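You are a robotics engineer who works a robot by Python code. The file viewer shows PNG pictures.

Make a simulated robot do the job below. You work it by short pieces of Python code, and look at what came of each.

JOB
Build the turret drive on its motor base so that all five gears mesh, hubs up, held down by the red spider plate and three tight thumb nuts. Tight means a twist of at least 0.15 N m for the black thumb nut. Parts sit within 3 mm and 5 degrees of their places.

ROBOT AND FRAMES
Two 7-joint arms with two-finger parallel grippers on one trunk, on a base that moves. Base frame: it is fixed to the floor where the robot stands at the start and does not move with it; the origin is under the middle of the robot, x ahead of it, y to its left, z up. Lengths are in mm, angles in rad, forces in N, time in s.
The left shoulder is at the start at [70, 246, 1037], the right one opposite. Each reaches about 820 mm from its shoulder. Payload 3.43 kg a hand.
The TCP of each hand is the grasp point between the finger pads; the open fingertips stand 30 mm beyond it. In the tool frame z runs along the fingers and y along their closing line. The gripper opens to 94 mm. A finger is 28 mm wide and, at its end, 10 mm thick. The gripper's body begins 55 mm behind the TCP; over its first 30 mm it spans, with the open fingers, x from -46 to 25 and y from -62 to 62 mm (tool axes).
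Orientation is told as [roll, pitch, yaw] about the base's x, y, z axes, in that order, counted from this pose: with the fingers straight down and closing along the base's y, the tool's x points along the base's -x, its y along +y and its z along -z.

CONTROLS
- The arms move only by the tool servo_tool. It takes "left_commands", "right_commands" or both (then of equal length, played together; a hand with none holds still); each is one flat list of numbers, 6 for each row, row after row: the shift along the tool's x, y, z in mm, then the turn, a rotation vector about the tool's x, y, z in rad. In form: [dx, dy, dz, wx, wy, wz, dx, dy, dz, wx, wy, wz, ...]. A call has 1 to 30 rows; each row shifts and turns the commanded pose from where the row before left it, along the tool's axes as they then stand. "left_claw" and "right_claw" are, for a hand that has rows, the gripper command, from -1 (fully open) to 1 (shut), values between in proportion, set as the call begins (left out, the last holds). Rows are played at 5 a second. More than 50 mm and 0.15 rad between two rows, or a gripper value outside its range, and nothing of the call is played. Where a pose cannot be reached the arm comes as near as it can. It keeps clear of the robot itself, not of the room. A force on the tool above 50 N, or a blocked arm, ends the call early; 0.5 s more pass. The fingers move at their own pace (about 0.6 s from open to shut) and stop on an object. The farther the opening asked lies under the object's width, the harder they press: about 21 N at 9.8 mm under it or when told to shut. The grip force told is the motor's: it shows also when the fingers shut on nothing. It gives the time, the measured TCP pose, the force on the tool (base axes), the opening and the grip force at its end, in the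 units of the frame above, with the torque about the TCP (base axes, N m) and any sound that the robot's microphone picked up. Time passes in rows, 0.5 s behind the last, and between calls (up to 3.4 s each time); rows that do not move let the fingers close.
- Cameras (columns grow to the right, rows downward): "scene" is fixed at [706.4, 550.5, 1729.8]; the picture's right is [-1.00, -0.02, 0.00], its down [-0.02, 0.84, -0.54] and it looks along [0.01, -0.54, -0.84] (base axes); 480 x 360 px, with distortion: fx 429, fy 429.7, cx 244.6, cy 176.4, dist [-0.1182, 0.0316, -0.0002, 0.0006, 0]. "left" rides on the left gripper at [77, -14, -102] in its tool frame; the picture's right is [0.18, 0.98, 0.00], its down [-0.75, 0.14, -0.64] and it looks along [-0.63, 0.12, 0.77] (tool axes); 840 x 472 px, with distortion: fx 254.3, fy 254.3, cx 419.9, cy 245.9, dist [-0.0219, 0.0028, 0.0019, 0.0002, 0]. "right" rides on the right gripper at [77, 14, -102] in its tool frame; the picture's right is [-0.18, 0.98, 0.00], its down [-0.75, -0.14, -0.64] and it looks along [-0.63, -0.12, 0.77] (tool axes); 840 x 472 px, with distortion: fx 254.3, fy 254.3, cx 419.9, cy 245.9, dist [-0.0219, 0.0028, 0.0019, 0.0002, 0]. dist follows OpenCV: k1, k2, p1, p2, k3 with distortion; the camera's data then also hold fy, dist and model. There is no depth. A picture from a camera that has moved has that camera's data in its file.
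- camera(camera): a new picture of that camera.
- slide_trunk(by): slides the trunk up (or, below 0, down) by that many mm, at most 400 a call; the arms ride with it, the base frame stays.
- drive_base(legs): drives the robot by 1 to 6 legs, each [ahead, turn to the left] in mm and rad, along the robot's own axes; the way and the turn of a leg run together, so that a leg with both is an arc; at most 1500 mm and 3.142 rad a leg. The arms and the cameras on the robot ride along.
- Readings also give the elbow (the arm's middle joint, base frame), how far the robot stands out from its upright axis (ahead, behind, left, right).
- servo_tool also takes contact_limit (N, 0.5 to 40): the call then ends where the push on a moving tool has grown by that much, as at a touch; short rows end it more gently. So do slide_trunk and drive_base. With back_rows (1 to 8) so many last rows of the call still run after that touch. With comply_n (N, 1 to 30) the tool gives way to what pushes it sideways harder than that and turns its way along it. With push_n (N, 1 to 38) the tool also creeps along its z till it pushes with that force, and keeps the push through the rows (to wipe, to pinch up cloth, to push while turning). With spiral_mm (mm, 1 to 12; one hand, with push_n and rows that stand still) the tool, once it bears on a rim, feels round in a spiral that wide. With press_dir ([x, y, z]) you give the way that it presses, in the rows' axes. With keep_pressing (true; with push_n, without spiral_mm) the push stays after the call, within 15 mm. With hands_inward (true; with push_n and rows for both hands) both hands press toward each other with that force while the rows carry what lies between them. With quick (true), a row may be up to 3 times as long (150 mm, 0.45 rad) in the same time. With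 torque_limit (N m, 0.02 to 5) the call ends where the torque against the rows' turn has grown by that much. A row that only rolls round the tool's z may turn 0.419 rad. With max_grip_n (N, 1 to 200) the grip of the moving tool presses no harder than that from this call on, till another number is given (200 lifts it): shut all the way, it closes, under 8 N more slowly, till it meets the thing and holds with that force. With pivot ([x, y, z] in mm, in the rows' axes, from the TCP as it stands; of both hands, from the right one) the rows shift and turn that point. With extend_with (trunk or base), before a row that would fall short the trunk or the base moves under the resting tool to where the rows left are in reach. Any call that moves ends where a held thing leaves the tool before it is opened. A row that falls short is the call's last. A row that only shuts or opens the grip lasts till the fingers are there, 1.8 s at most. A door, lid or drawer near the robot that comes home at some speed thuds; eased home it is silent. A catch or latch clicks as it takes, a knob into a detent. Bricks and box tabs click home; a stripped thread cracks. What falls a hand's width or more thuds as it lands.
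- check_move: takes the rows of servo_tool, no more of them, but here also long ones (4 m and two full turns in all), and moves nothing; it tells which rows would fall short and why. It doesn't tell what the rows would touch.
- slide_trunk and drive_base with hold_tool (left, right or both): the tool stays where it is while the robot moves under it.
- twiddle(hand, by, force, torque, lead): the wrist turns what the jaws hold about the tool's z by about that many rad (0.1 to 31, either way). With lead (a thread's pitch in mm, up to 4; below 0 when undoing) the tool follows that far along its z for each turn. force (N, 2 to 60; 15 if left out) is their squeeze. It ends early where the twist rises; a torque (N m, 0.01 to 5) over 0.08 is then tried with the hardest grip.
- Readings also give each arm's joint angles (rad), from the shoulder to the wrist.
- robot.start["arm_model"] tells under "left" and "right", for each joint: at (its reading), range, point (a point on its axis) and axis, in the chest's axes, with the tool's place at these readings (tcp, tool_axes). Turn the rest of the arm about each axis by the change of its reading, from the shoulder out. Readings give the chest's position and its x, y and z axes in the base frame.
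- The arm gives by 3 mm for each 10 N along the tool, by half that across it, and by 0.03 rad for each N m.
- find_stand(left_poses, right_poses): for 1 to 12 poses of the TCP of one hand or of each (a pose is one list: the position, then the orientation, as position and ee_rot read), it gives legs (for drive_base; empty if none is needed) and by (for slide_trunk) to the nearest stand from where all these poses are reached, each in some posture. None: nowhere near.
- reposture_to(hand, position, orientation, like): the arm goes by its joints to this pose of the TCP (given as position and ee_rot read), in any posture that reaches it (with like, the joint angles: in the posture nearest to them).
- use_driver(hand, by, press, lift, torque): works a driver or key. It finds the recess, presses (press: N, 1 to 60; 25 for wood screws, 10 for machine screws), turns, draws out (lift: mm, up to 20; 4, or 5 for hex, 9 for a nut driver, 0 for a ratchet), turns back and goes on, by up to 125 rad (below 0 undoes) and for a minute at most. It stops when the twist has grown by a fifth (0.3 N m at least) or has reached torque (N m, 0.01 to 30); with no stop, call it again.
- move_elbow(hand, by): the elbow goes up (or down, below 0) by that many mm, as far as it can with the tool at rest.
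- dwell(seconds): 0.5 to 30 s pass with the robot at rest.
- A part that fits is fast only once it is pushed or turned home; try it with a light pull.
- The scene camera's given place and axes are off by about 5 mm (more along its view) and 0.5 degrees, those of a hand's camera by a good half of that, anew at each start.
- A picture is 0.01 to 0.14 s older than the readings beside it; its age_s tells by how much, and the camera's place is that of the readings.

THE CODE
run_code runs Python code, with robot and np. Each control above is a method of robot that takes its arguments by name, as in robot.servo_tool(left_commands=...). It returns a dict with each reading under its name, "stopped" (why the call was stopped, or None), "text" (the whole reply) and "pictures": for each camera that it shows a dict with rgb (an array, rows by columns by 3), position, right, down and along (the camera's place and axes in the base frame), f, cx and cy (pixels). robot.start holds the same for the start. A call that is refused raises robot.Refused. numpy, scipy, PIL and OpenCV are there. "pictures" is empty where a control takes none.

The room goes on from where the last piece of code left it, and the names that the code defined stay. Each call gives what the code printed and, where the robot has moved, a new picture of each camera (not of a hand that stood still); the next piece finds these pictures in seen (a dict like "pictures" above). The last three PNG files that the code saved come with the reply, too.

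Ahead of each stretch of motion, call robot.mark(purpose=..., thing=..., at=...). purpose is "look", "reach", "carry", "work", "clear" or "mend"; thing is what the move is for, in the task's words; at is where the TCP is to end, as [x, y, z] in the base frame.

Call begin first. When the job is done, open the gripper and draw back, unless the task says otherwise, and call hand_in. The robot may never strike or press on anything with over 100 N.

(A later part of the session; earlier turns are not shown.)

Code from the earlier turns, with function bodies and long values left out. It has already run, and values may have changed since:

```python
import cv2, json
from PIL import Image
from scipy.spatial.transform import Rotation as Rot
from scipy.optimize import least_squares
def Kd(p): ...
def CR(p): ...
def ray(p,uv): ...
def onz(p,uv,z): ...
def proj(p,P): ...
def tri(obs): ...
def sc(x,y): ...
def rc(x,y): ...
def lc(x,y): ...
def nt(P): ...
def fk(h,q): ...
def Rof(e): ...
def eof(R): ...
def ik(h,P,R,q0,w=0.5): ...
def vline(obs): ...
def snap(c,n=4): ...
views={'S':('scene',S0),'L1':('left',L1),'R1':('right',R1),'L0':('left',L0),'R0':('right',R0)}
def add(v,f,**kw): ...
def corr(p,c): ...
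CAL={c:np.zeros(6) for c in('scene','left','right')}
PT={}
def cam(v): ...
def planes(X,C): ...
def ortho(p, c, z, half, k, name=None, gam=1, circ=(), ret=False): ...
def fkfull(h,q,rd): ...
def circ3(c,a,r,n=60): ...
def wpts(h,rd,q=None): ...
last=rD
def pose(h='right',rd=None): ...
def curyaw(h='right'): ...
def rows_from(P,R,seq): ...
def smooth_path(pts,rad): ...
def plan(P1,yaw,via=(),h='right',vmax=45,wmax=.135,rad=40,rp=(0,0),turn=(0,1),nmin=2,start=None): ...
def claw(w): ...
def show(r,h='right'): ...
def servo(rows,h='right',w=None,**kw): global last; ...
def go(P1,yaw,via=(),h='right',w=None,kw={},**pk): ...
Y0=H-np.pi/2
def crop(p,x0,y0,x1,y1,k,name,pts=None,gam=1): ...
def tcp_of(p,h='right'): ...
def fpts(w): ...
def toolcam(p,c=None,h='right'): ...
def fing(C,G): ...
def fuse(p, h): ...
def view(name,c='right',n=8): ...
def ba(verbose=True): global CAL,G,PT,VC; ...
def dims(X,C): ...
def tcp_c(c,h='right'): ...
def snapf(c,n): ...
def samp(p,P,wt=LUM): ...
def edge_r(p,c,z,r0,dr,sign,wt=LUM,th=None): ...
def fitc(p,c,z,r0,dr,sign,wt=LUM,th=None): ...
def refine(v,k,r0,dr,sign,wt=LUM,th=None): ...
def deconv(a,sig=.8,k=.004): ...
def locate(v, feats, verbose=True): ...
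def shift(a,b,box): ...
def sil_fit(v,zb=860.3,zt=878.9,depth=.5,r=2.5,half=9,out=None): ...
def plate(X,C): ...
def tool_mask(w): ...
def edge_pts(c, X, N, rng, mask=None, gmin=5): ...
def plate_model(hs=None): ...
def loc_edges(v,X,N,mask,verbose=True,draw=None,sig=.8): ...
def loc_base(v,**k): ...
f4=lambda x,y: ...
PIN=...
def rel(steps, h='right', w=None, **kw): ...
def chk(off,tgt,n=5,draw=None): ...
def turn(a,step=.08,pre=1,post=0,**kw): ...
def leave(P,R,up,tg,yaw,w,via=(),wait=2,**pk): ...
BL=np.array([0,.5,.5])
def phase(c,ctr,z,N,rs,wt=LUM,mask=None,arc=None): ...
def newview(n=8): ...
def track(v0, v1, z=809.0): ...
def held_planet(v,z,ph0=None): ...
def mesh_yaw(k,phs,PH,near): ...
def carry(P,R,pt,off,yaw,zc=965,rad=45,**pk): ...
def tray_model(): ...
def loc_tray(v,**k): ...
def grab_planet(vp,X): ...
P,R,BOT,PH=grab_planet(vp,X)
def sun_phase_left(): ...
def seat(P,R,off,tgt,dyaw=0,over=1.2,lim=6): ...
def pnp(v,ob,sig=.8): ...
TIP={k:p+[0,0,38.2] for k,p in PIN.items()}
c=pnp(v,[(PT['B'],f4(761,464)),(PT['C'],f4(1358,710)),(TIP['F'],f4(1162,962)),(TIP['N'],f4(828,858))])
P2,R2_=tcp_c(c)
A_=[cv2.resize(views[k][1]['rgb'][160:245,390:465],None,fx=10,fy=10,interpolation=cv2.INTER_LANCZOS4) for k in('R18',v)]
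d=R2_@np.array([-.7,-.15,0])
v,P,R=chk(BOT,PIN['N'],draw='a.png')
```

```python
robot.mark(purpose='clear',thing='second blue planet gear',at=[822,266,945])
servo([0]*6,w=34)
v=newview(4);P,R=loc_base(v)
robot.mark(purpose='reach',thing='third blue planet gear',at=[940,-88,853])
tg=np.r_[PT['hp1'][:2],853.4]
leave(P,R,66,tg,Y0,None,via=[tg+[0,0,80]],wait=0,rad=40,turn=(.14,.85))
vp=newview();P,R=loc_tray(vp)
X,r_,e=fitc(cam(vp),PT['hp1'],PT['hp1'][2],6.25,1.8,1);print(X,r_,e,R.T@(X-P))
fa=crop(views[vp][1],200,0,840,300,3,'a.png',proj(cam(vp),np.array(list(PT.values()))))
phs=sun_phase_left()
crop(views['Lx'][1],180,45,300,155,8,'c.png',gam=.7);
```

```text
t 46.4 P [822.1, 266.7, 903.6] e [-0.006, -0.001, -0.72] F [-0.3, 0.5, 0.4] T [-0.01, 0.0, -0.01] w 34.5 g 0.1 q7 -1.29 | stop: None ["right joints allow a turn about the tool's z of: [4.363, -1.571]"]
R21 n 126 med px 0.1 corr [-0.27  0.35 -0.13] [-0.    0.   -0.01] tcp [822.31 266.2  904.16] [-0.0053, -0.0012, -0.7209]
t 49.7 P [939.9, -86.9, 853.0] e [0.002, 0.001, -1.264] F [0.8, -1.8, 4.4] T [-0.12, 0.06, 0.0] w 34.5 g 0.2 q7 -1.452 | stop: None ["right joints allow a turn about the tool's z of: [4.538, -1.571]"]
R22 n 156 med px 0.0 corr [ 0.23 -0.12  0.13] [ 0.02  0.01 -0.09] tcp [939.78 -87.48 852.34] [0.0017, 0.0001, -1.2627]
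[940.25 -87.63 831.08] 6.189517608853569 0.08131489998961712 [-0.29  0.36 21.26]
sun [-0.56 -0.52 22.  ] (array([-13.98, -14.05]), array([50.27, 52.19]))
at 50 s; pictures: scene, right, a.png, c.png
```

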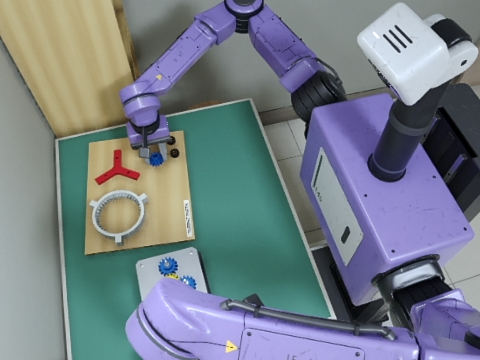

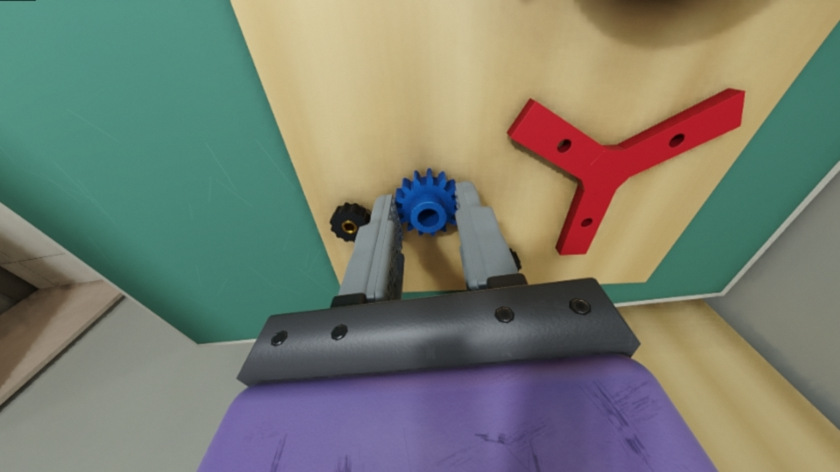

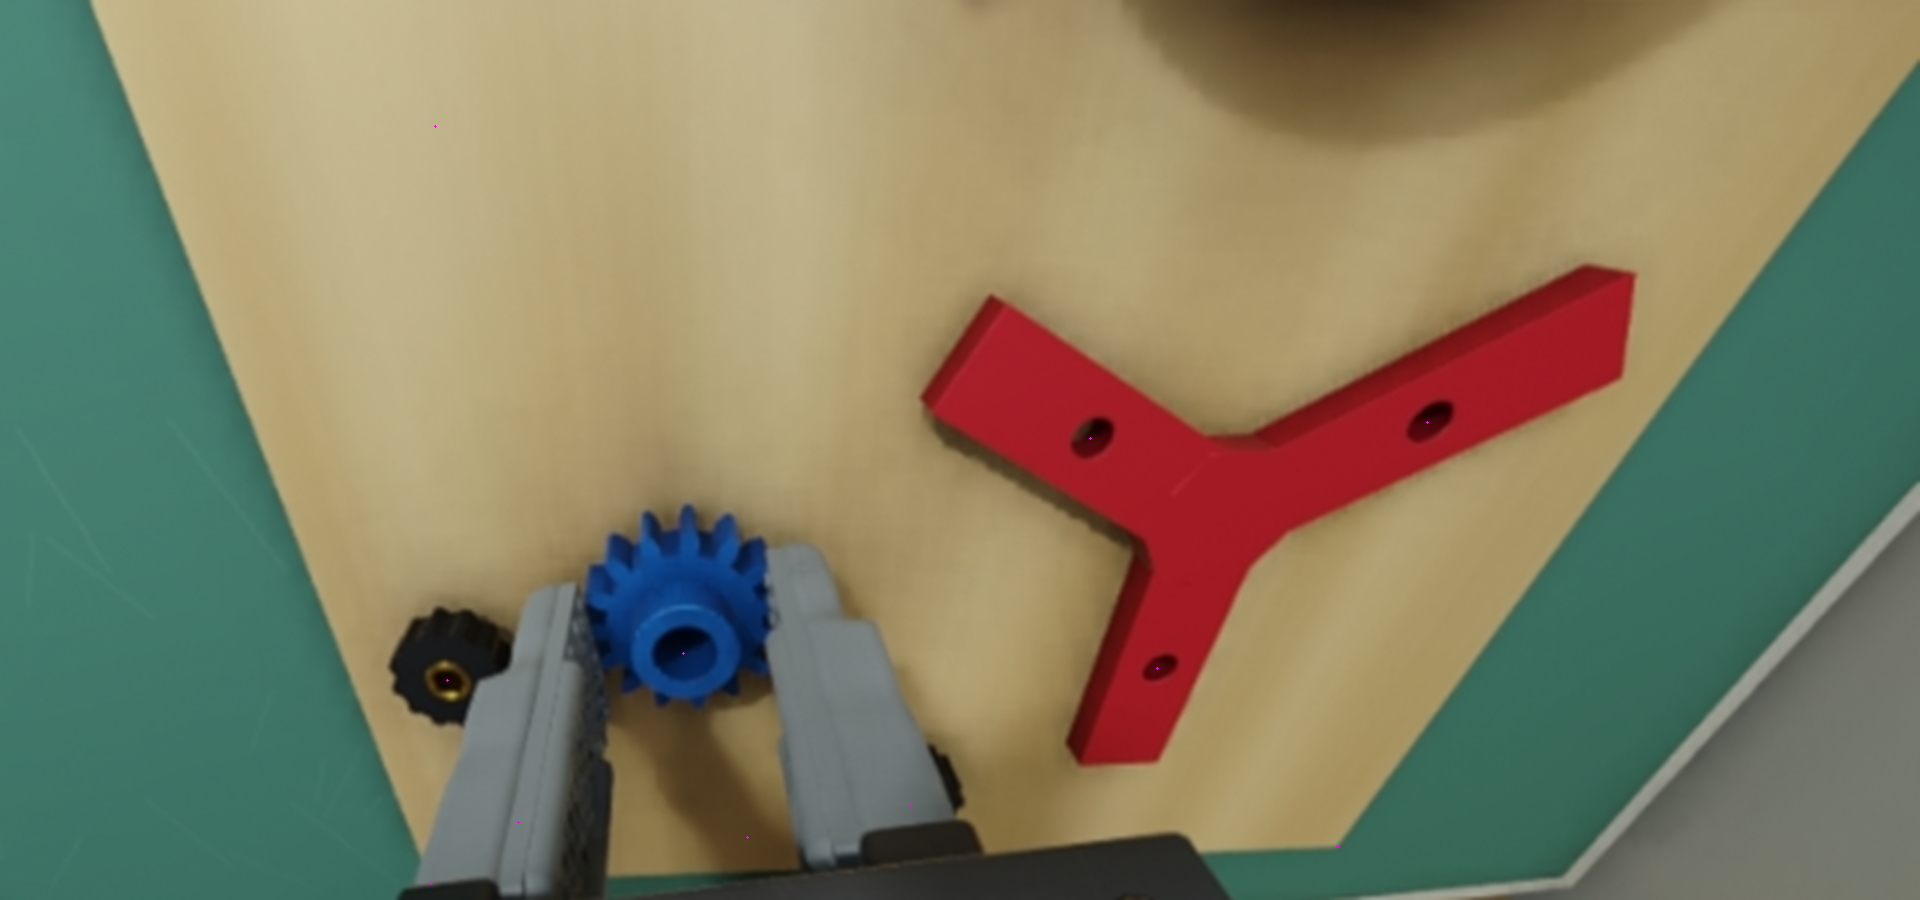

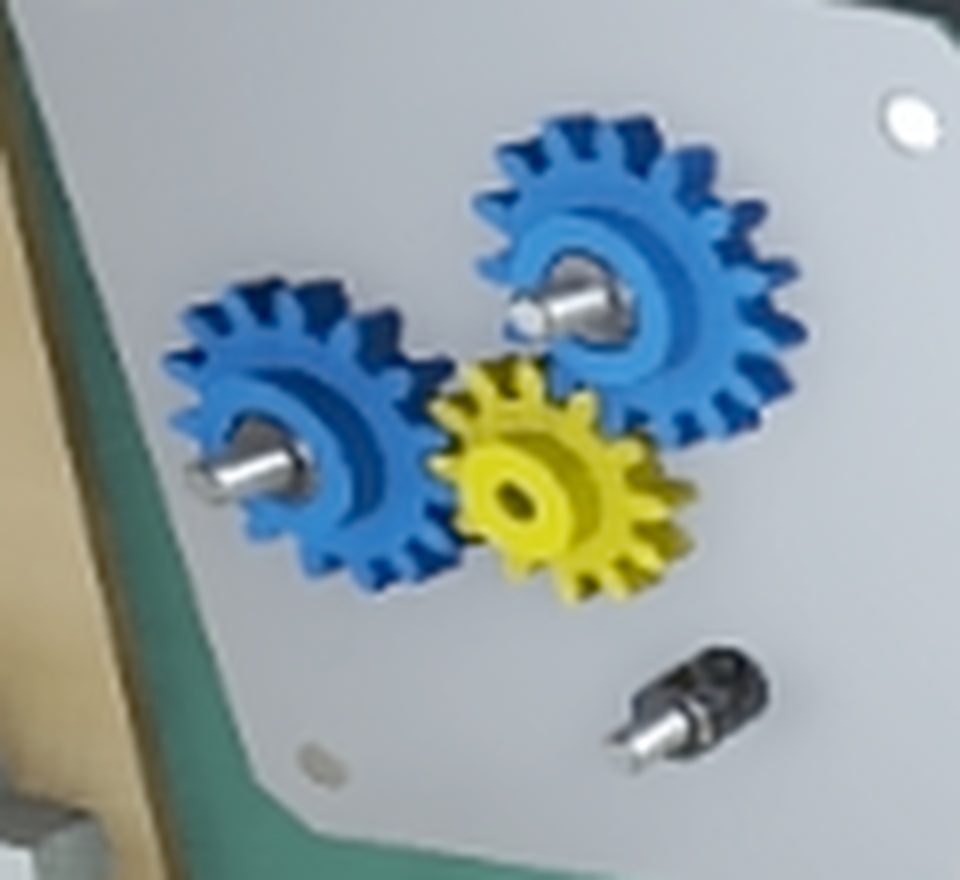

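```python
def grab_planet(vp,X,rows=[0]*6):
    servo(rows,w=0)
    v=newview(10);P0_,R0_=tcp_c(cam(vp))
    P,R=track(vp,v)
    c=cam(v);z=X[2];cd=np.degrees(np.arctan2(*(c['position']-X)[1::-1]))
    th=np.radians(np.arange(cd-35,cd+36,5));Xn=P+R@np.array([(R0_.T@(X-P0_))[0],0,P[2]-z])
    d=np.median(edge_r(c,Xn,z,6.25,1.5,1,BL,th)[1])-np.median(edge_r(cam(vp),X,z,6.25,1.5,1,BL,th)[1]);Xn=Xn+R[:,0]*d
    ph,am=phase(c,Xn,z-21.7,15,(18.3,19,19.7),(-1,0,1),arc=(cd-40,cd+40))
    print('d',d,'phase',ph,am,'before',phase(cam(vp),X,z-21.7,15,(18.3,19,19.7),(-1,0,1),arc=(cd-40,cd+40))[0])
    ortho(c,Xn,z-9.8,30,12,'b.png',gam=.7,circ=[(*Xn[:2],20.8)]+[(Xn[0]+18.75*np.cos(a),Xn[1]+18.75*np.sin(a),.5) for a in np.radians(ph.mean()+24*np.arange(15))])
    return P,R,R.T@(Xn-[0,0,22]-P),(ph.mean()-np.degrees(eof(R)[2]))%24
P,R,BOT,PH=grab_planet(vp,X,[0,0,-1.5,0,0,0]+[0]*6);print(BOT,PH)
yaw=mesh_yaw('F',15.8,PH,np.radians(-110));print(yaw,phs)
assert 17<last['right_width']<22 and abs(phs-15.6)<2
robot.mark(purpose='carry',thing='third blue planet gear',at=[878,283,904])
carry(P,R,PIN['F']+[0,0,43],BOT,yaw,zc=972,turn=(.1,.8))
v,P,R=chk(BOT,PIN['F'],draw='a.png')
```

```text
t 50.2 P [939.8, -86.9, 853.4] e [0.002, -0.001, -1.264] F [-0.6, -0.1, 2.3] T [0.0, 0.0, 0.0] w 19.3 g 21.1 q7 -1.454 | stop: None ["right joints allow a turn about the tool's z of: [4.538, -1.571]"]
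R23 n 156 med px 0.01 corr [ 0.01 -0.19  0.23] [ 0.    0.01 -0.07] tcp [939.48 -87.57 852.7 ] [0.0012, -0.0018, -1.2629]
d -0.1875 phase [-0.34 -0.5  -0.66] [29.72 27.74 23.12] before [-0.73 -0.87 -0.98]
[-0.44 -0.03 43.62] 23.855921066872227
-2.080012211713793 15.987291425505909
t 53.3 P [880.0, 283.8, 948.3] e [-0.004, -0.002, -2.086] F [0.6, 0.4, -1.0] T [0.01, -0.02, -0.01] w 19.3 g 20.8 q7 -0.185 | stop: None ["right joints allow a turn about the tool's z of: [3.142, -2.793]"]
R24 n 157 med px 0.1 corr [ 0.15 -0.52  0.85] [-0.   -0.01  0.01] tcp [879.79 282.92 947.73] [-0.0033, -0.0029, -2.0865]
off [ 1.56 -0.18 43.51]
at 53 s; pictures: scene, right, b.png, a.png
```

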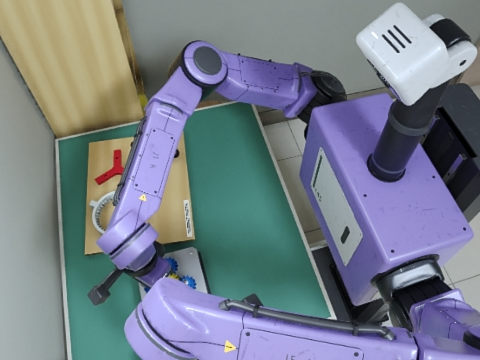

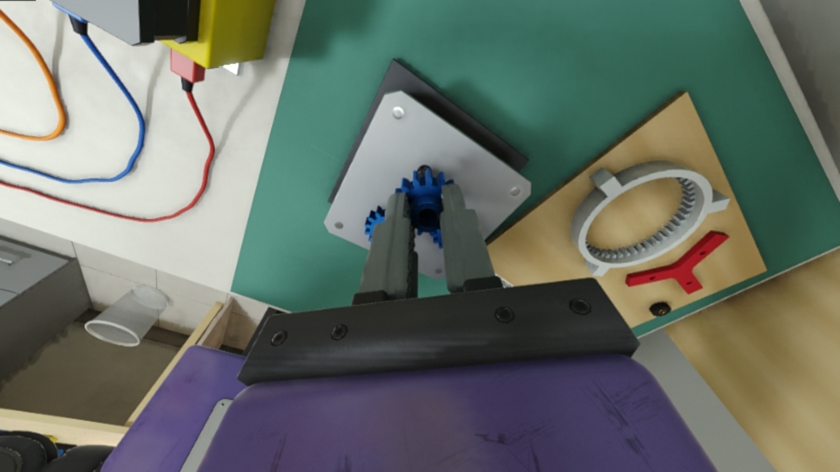

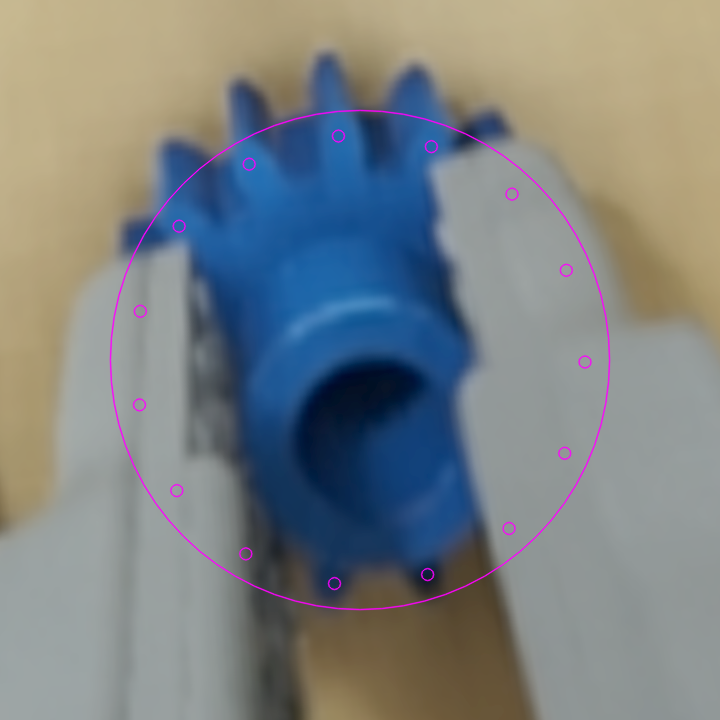

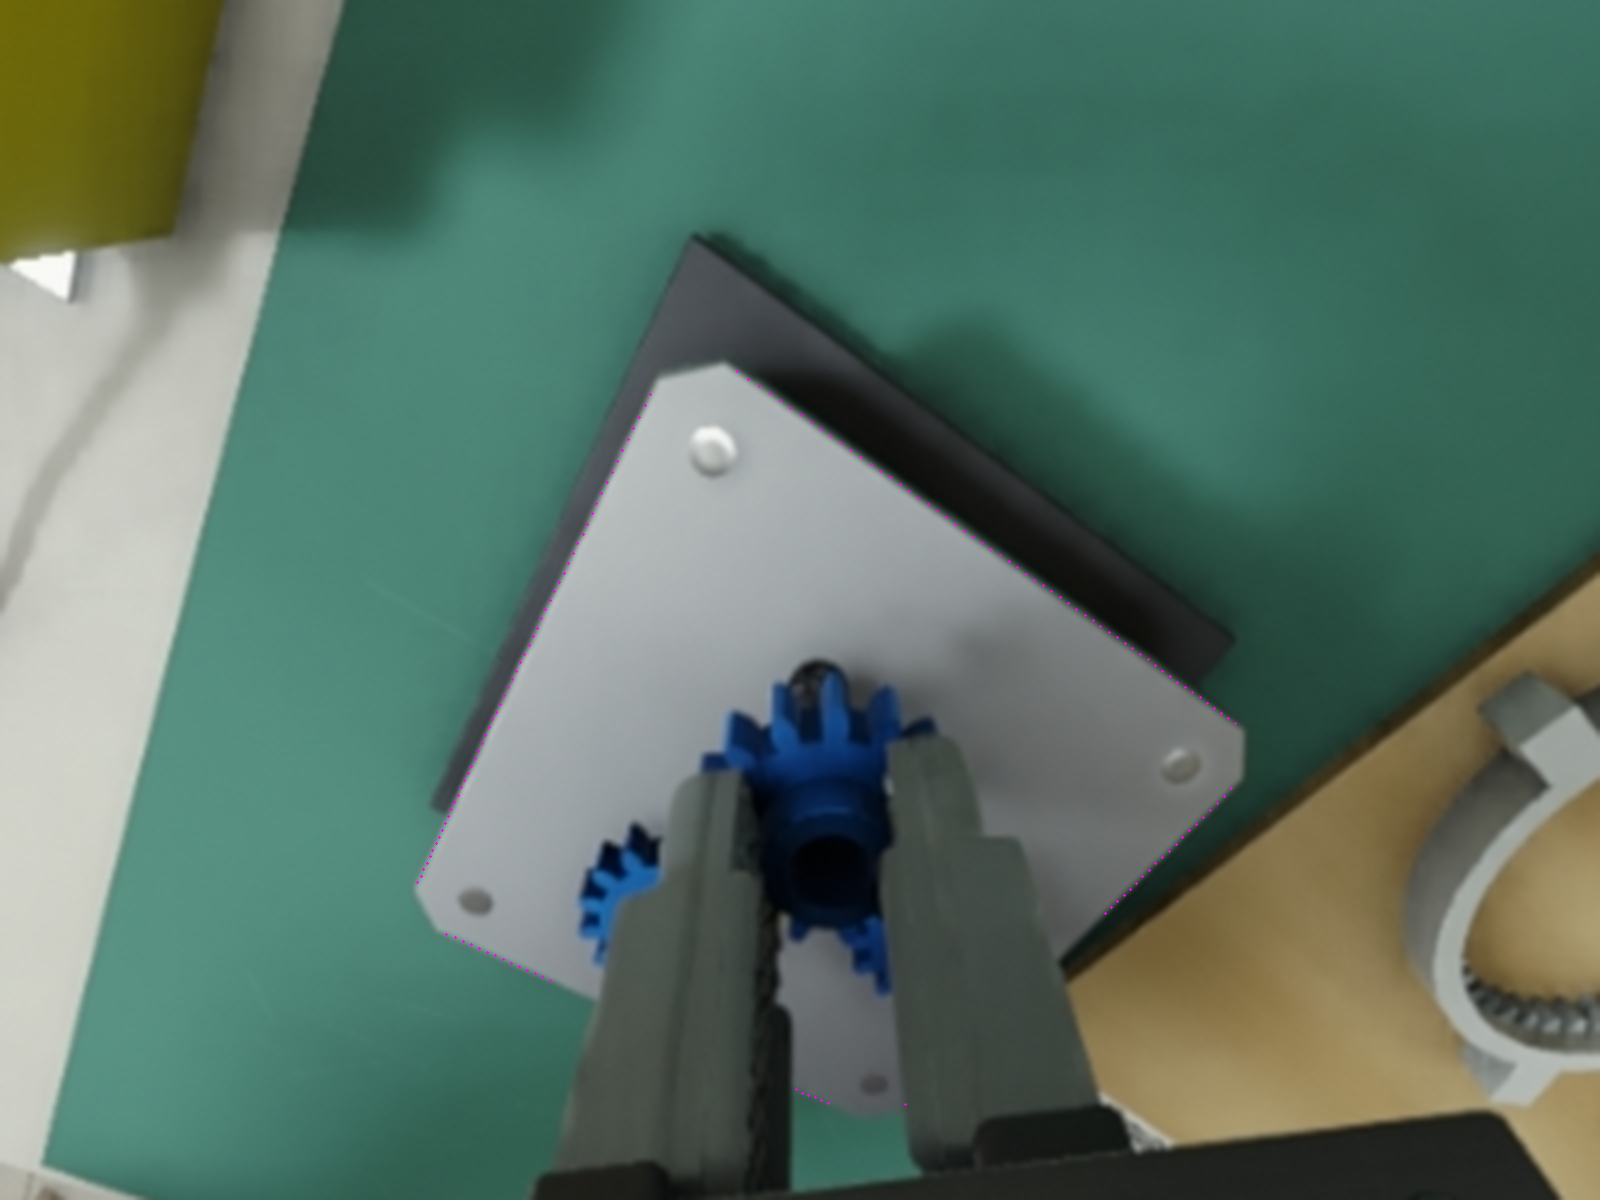

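```python
c=pnp(v,[(PT['C'],f4(713,451)),(PT['D'],f4(1180,766)),(PT['B'],f4(476,902)),(PT['A'],f4(874,1084))])
P2,R2_=tcp_c(c);o2=P2+R2_@BOT-PIN['F'];print(P2,o2)
d=-(o2+(P+R@BOT-PIN['F']))/2*.85
rel([(d[0]/2,d[1]/2,-3,.003),(d[0]/2,d[1]/2,-6,.003),(0,0,-6),(0,0,-3)])
v,P,R=chk(BOT,PIN['F'],draw='a.png')
```

```text
res [-0.28  0.11  0.18  0.    0.15 -0.33  0.01  0.17] corr [-0.2  -0.26 -0.19] [0.01 0.01 0.  ]
[879.88 283.48 948.68] [ 1.66  0.39 44.46]
t 54.4 P [879.4, 284.3, 930.0] e [-0.003, 0.001, -2.076] F [-0.1, -0.6, 0.4] T [0.01, 0.01, -0.01] w 19.3 g 20.4 q7 -0.164 | stop: None ["right joints allow a turn about the tool's z of: [3.142, -2.793]"]
R25 n 148 med px 0.1 corr [0.17 0.12 0.94] [-0.01 -0.03  0.02] tcp [880.04 282.85 929.75] [-0.0029, 0.0001, -2.0771]
off [ 1.89 -0.14 25.53]
at 54 s; pictures: scene, right, a.png
```

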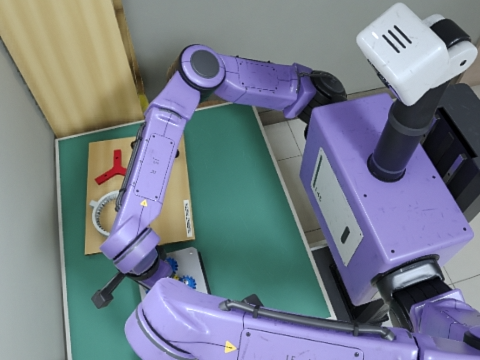

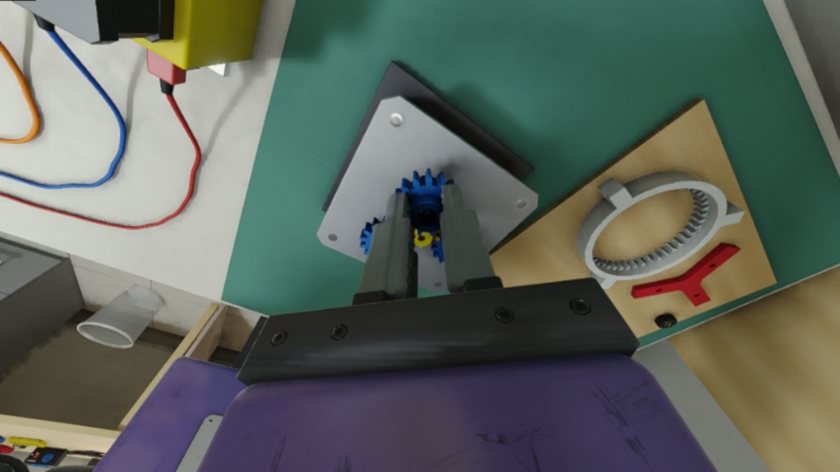

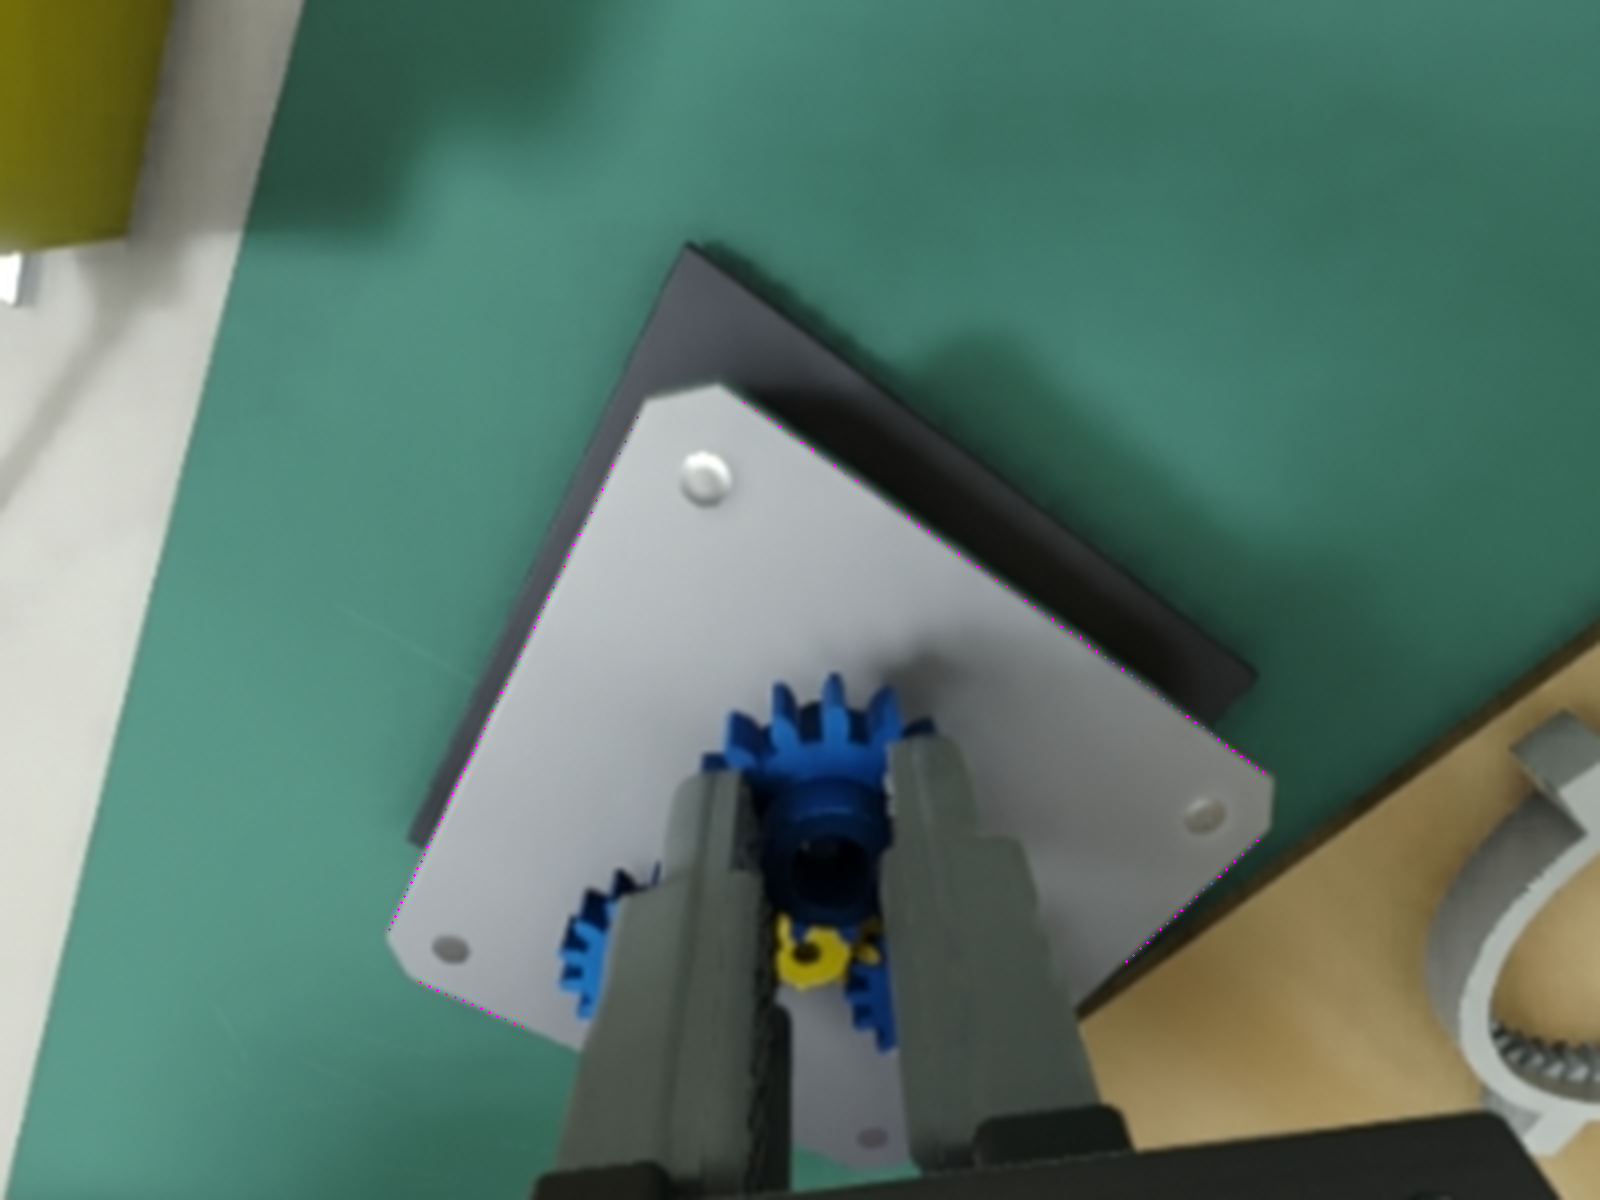

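```python
rel([(-.9,0,-.5),(-.9,0,-.7)])
v,P,R=chk(BOT,PIN['F'],draw='a.png');o=P+R@BOT-PIN['F']
if np.hypot(*o[:2])<.75:
    rel([(-o[0]/2,-o[1]/2,-1.5)]+[(0,0,-(o[2]-.3)/11)]*11,contact_limit=8)
    v,P,R=chk(BOT,PIN['F'],draw='a.png')
```

```text
t 55.2 P [878.4, 284.0, 928.8] e [-0.001, 0.001, -2.076] F [-0.5, -0.2, 0.7] T [0.05, -0.01, -0.02] w 19.3 g 20.8 q7 -0.155 | stop: None ["right joints allow a turn about the tool's z of: [3.142, -2.793]"]
R26 n 149 med px 0.1 corr [ 0.04 -0.38  0.45] [-0.01 -0.04 -0.  ] tcp [877.74 283.51 927.84] [-0.0015, -0.0004, -2.0773]
off [-0.37  0.48 23.62]
t 58.0 P [878.4, 284.2, 905.5] e [-0.003, 0.0, -2.076] F [-1.6, 1.0, 1.2] T [-0.02, 0.06, -0.02] w 19.3 g 20.7 q7 -0.122 | stop: None ["right joints allow a turn about the tool's z of: [3.142, -2.793]"]
R27 n 147 med px 0.12 corr [ 0.54 -0.25  1.13] [-0.   -0.09  0.04] tcp [878.39 282.53 904.06] [-0.0034, -0.0008, -2.0782]
off [ 0.2  -0.48 -0.16]
at 58 s; pictures: scene, right, a.png
```

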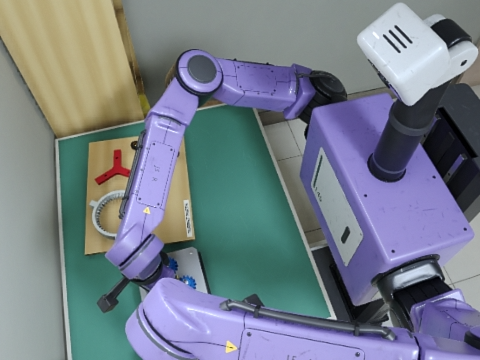

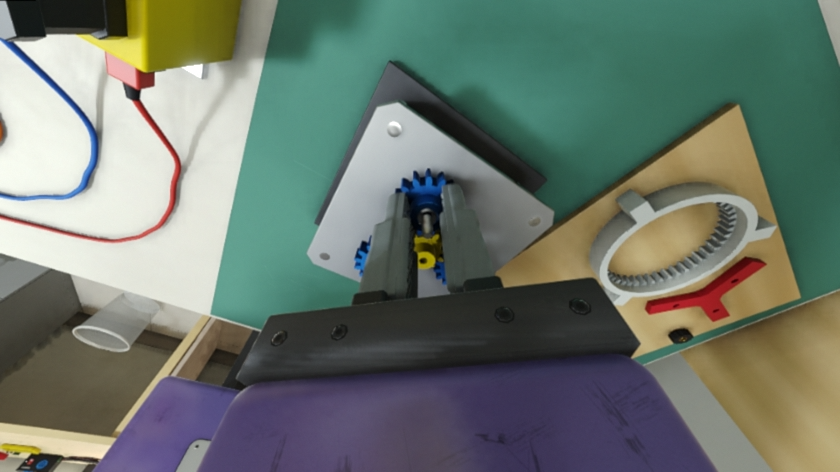

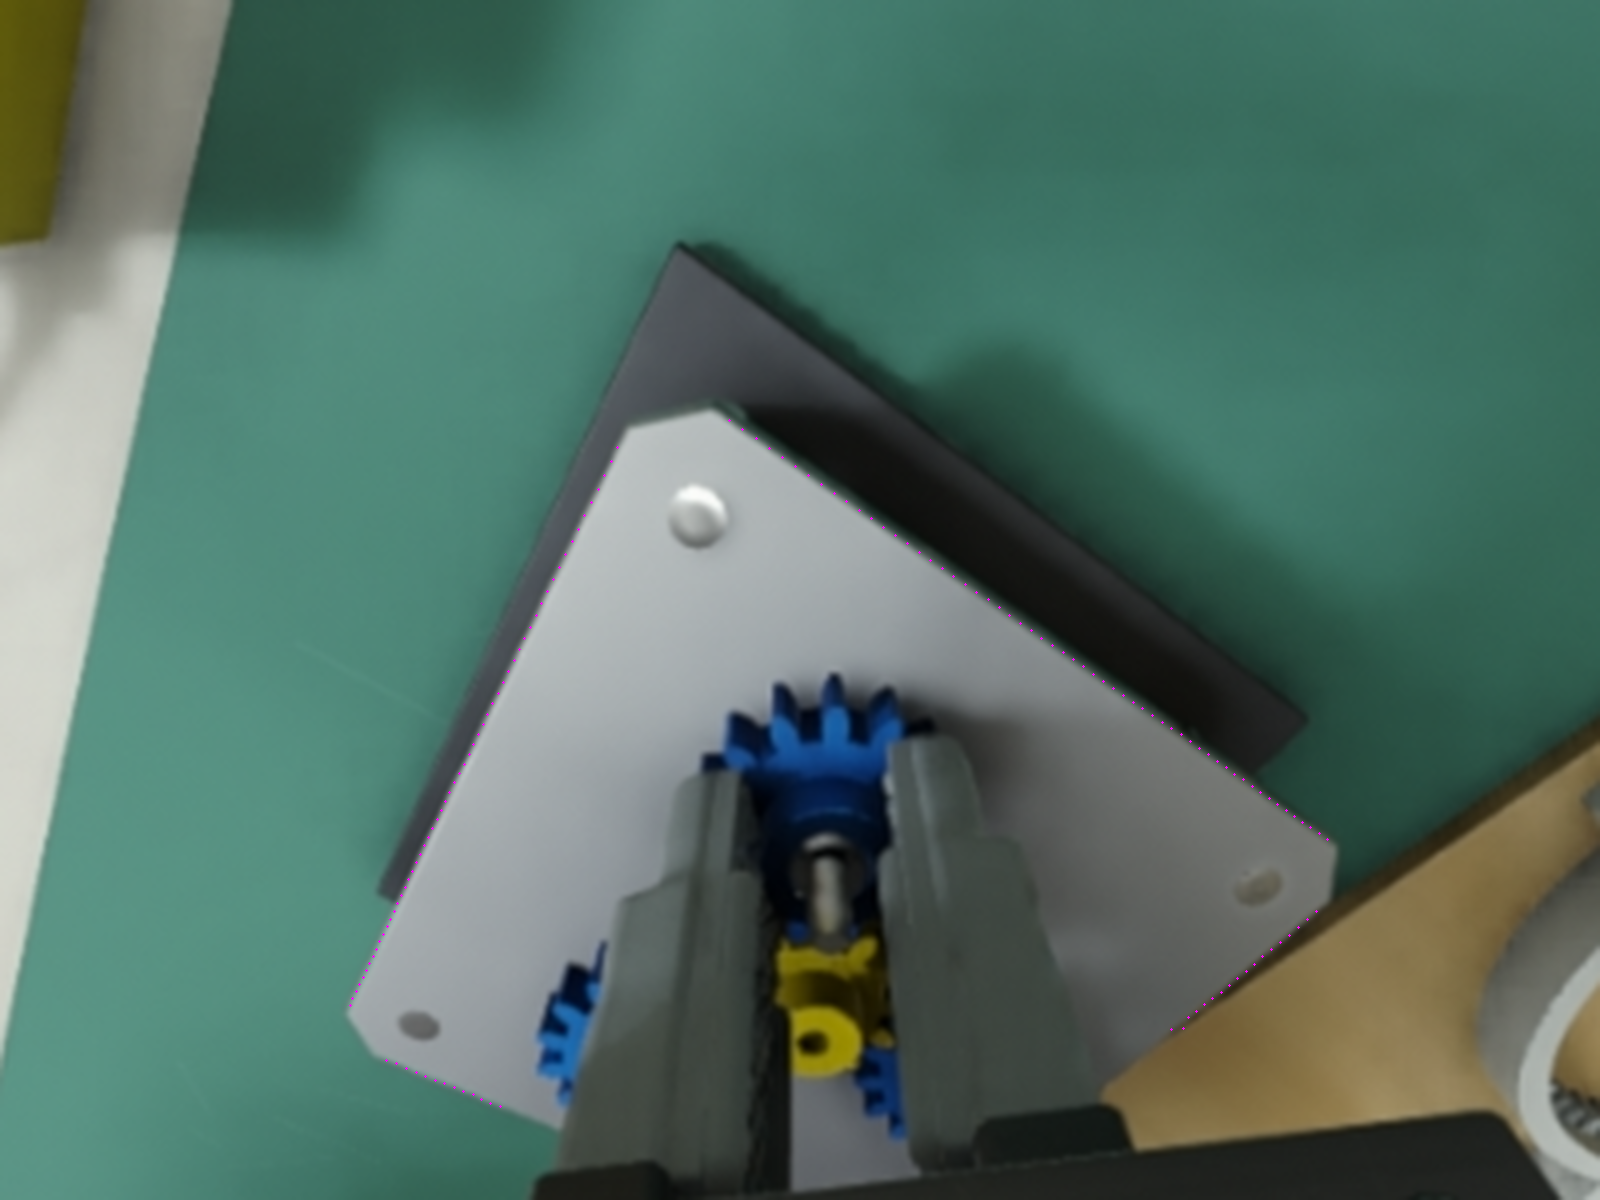

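```python
RC=np.mean([PT[k] for k in('la1','la2','lb1','lb2','lc1','lc2')],0);print(RC)
for l in'abc':
    m=(PT['l'+l+'1']+PT['l'+l+'2'])/2-RC;print(l,np.hypot(*m[:2]),np.degrees(np.arctan2(m[1],m[0])),np.linalg.norm(PT['l'+l+'1']-PT['l'+l+'2']))
for vv in('R10','R11'):
    print(fitc(cam(vv),RC,RC[2],55.8,2,0),fitc(cam(vv),RC,RC[2],62.5,2,-1))
    for N in(41,42,43): print(N,phase(cam(vv),RC,821.3,N,(52.5,53.5),arc=(-100,60)))
print(phase(cam('R16'),RC,821.3,42,(52.5,53.5),arc=(-120,-10)))
ortho(cam('R11'),RC,821.2,85,7,'a.png',circ=[(*RC[:2],50.3),(*RC[:2],55.6)]);
ortho(cam('R16'),RC+[0,-30,0],821.2,60,10,'b.png',circ=[(*RC[:2],50.3),(*RC[:2],55.6)]);
```

```text
[1007.9    79.8   830.66]
a 78.21773852899008 -139.71609572365765 14.096107394914748
b 78.3956921629145 100.67919200071235 13.622319058658489
c 78.77426342990596 -19.630320322460424 13.294361912101282
(array([1008.11,   79.5 ,  830.66]), np.float64(55.68432072141463), np.float64(0.16288213894960515)) (array([1008.15,   79.55,  830.66]), np.float64(62.695938984705464), np.float64(0.4285000963980687))
41 (array([2.45, 2.34]), array([16.45, 13.23]))
42 (array([2.04, 1.97]), array([18.99, 15.71]))
43 (array([1.64, 1.6 ]), array([16.78, 14.21]))
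(array([1007.89,   79.62,  830.66]), np.float64(55.53675472704515), np.float64(0.35999195706248704)) (array([1008.01,   79.46,  830.66]), np.float64(62.6683654847471), np.float64(0.4521790673524744))
41 (array([2.45, 2.37]), array([16.92, 13.65]))
42 (array([1.97, 1.92]), array([18.61, 15.25]))
43 (array([1.52, 1.48]), array([15.55, 12.84]))
(array([1.7 , 1.85]), array([23.35, 23.7 ]))
at 58 s; pictures: a.png, b.png
```

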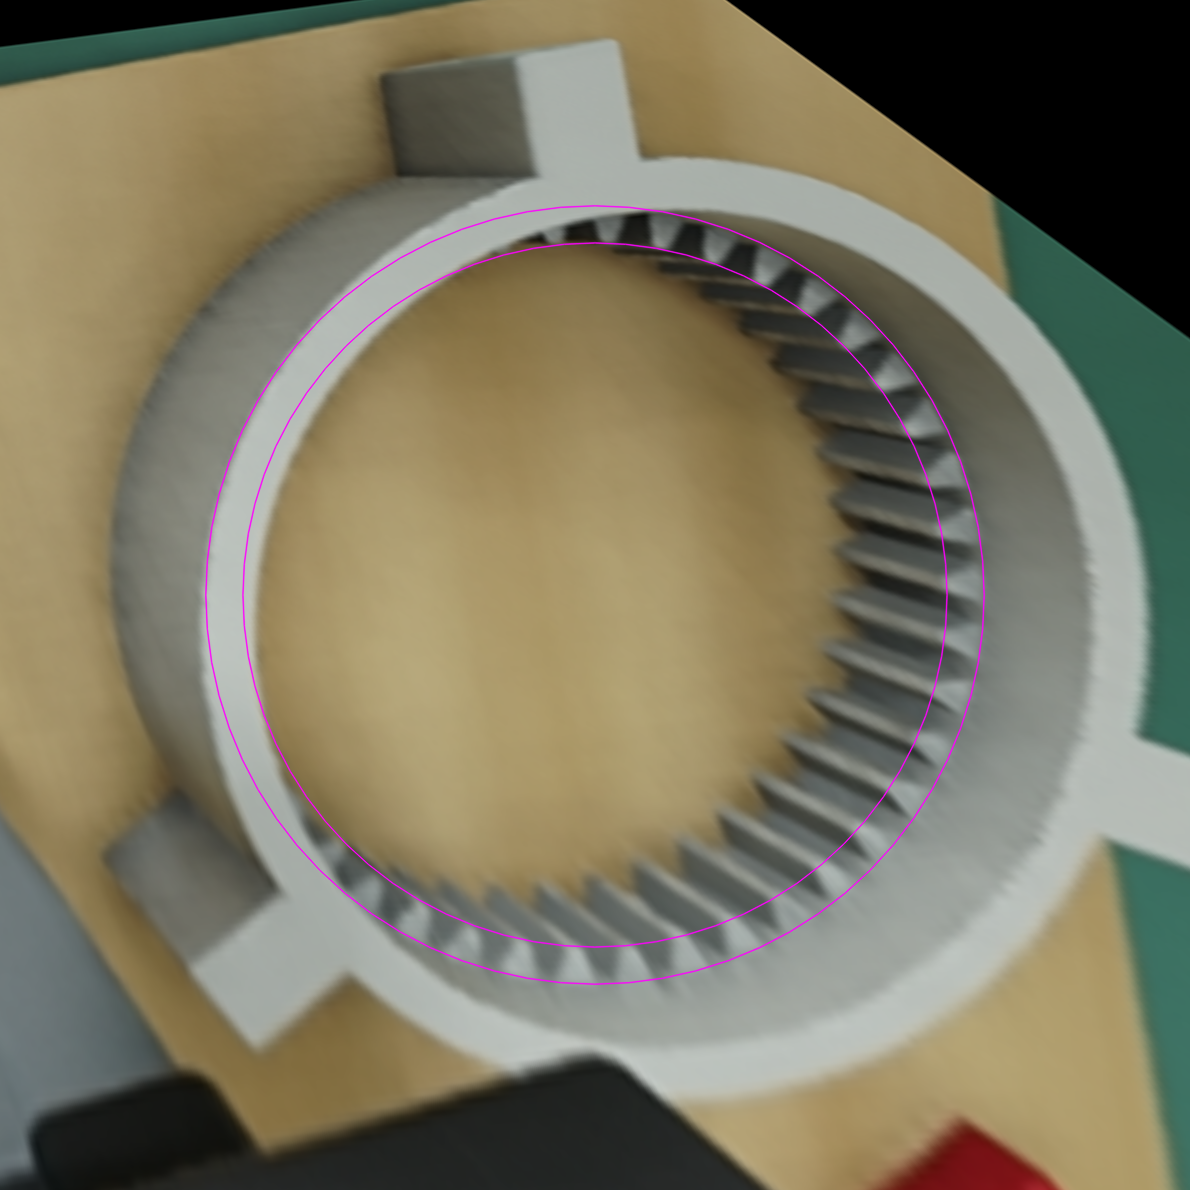

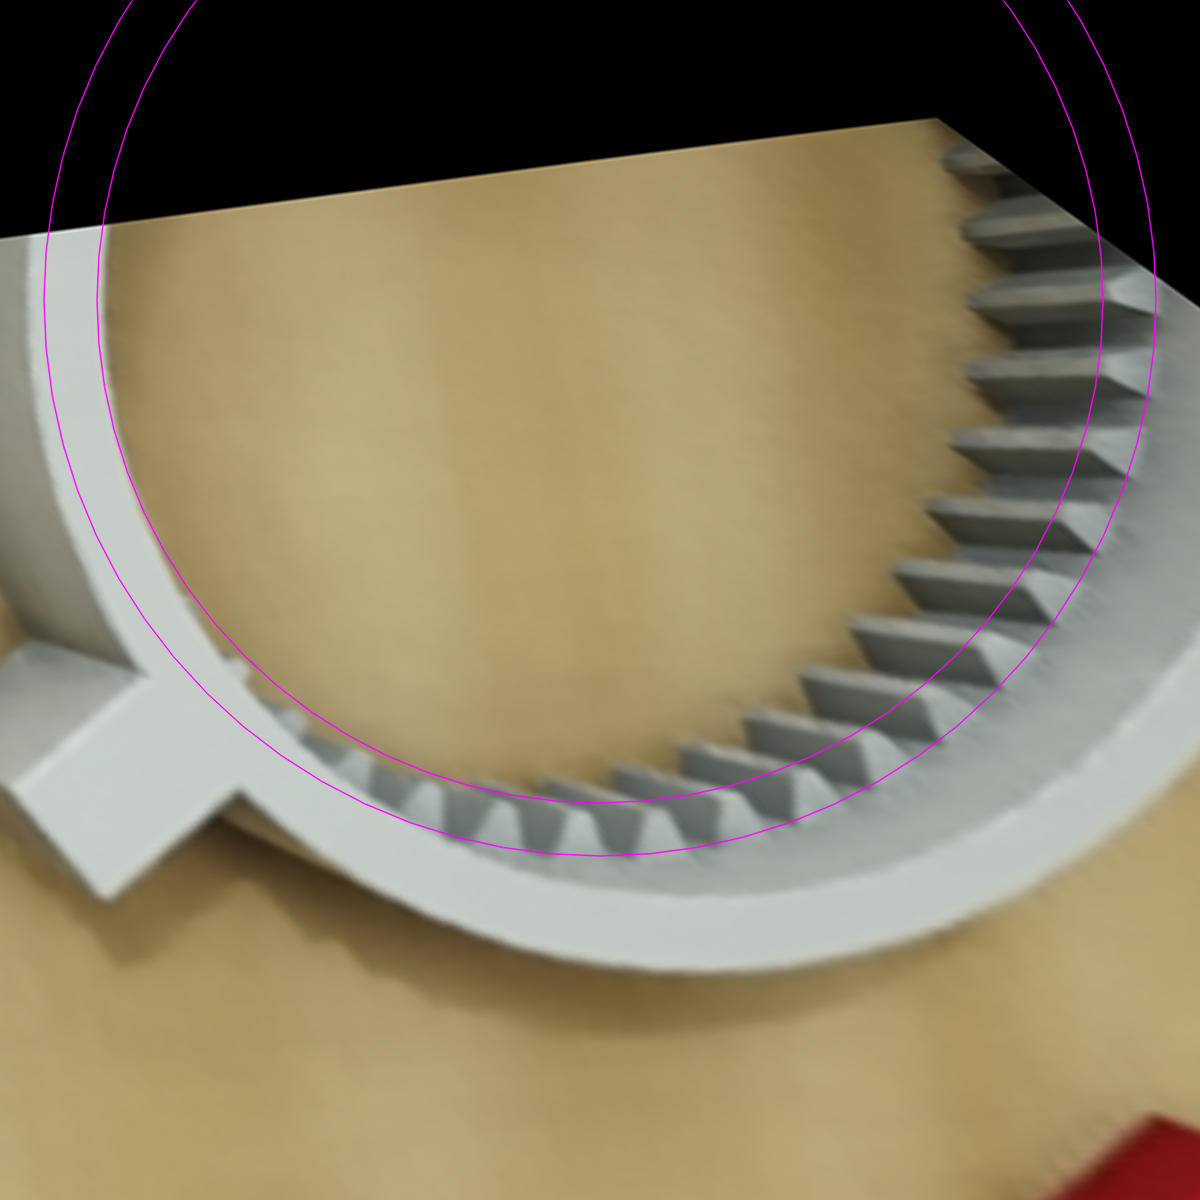

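```python
RC=np.array([1008.05,79.52,830.66]);LA=np.radians(-139.6)
robot.mark(purpose='clear',thing='third blue planet gear',at=[878,283,945])
servo([0]*6,w=34)
v=newview(4);P,R=loc_base(v);P=(P+pose()[0])/2
tg=np.r_[RC[:2]+78*np.array([np.cos(LA),np.sin(LA)]),844.5]
robot.mark(purpose='reach',thing='ring gear',at=tg.round().tolist())
leave(P,R,66,tg,LA,None,via=[tg+[0,0,85]],wait=0,rad=40,turn=(.14,.8))
vp=newview();P,R=loc_tray(vp)
def ring_fit(c,ctr,Rr=np.eye(3),mask=None,free=True,draw=None):
    # pose of the ring's top face from its rim edges; Rr has x toward the held lug
    th=np.radians(np.arange(0,360,1.5));U=np.c_[np.cos(th),np.sin(th),0*th]
    no=np.abs((np.degrees(th)+60)%120-60)>9
    M=np.r_[U*55.6,U[no]*62.68];Nn=np.r_[-U,U[no]];x=np.zeros(5)
    def W(x): Rx=Rr@Rot.from_rotvec([x[3],x[4],0]).as_matrix();return M@Rx.T+ctr+x[:3],Nn@Rx.T,Rx
    for rng in(5,3,2):
        Xw,Nw,_=W(x);ok,E,n=edge_pts(c,Xw,Nw,rng,mask,3)
        r=least_squares(lambda x:np.r_[((proj(c,W(x)[0][ok])-E[ok])*n[ok]).sum(1)/.4,x[2:]/(np.array([3,.03,.03]) if free else np.array([.001,1e-5,1e-5]))],x,loss='cauchy',x_scale='jac');x=r.x
    print('ring n',ok.sum(),'med',np.median(np.abs(r.fun[:-3]*.4)).round(2),'ctr',ctr+x[:3],'tilt',np.degrees(x[3:]))
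    if draw: crop(c,200,0,640,300,4,draw,proj(c,W(x)[0][ok]))
    return ctr+x[:3],W(x)[2]
Rz=lambda a:Rot.from_euler('z',a).as_matrix()
X,Rr=ring_fit(cam(vp),RC,Rz(LA),tool_mask(34),False);print(R.T@(X-P))
X,Rr=ring_fit(cam(vp),RC,Rz(LA),tool_mask(34),True,'a.png');print(R.T@(X-P))
phs=sun_phase_left()
crop(views['Lx'][1],180,45,300,165,8,'c.png',gam=.7);
```

```text
t 58.6 P [879.0, 282.5, 904.3] e [-0.001, 0.0, -2.076] F [-1.2, 0.2, 1.9] T [0.01, 0.0, -0.01] w 34.0 g 0.2 q7 -0.122 | stop: None ["right joints allow a turn about the tool's z of: [3.142, -2.793]"]
R28 n 133 med px 0.1 corr [ 0.31 -0.82  0.64] [-0.   -0.15  0.01] tcp [879.39 281.83 903.5 ] [-0.0026, -0.0013, -2.0784]
t 61.3 P [950.0, 29.8, 845.0] e [0.002, -0.002, -2.436] F [0.1, -0.1, 0.3] T [0.02, 0.03, -0.01] w 34.1 g 0.1 q7 -0.023 | stop: None ["right joints allow a turn about the tool's z of: [2.967, -2.967]"]
R29 n 172 med px 0.09 corr [-0.72  0.34 -0.49] [ 0.    0.01 -0.16] tcp [949.88  29.99 846.19] [0.0017, -0.0025, -2.4339]
ring n 241 med 0.1 ctr [1008.36   79.83  830.66] tilt [-0.  0.]
[76.88  0.11 15.34]
ring n 242 med 0.1 ctr [1008.12   79.72  830.83] tilt [0.13 0.69]
[76.62  0.04 15.17]
sun [ 0.06 -0.11 22.  ] (array([-13.96, -14.03]), array([52.47, 55.74]))
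at 61 s; pictures: scene, right, a.png, c.png
```

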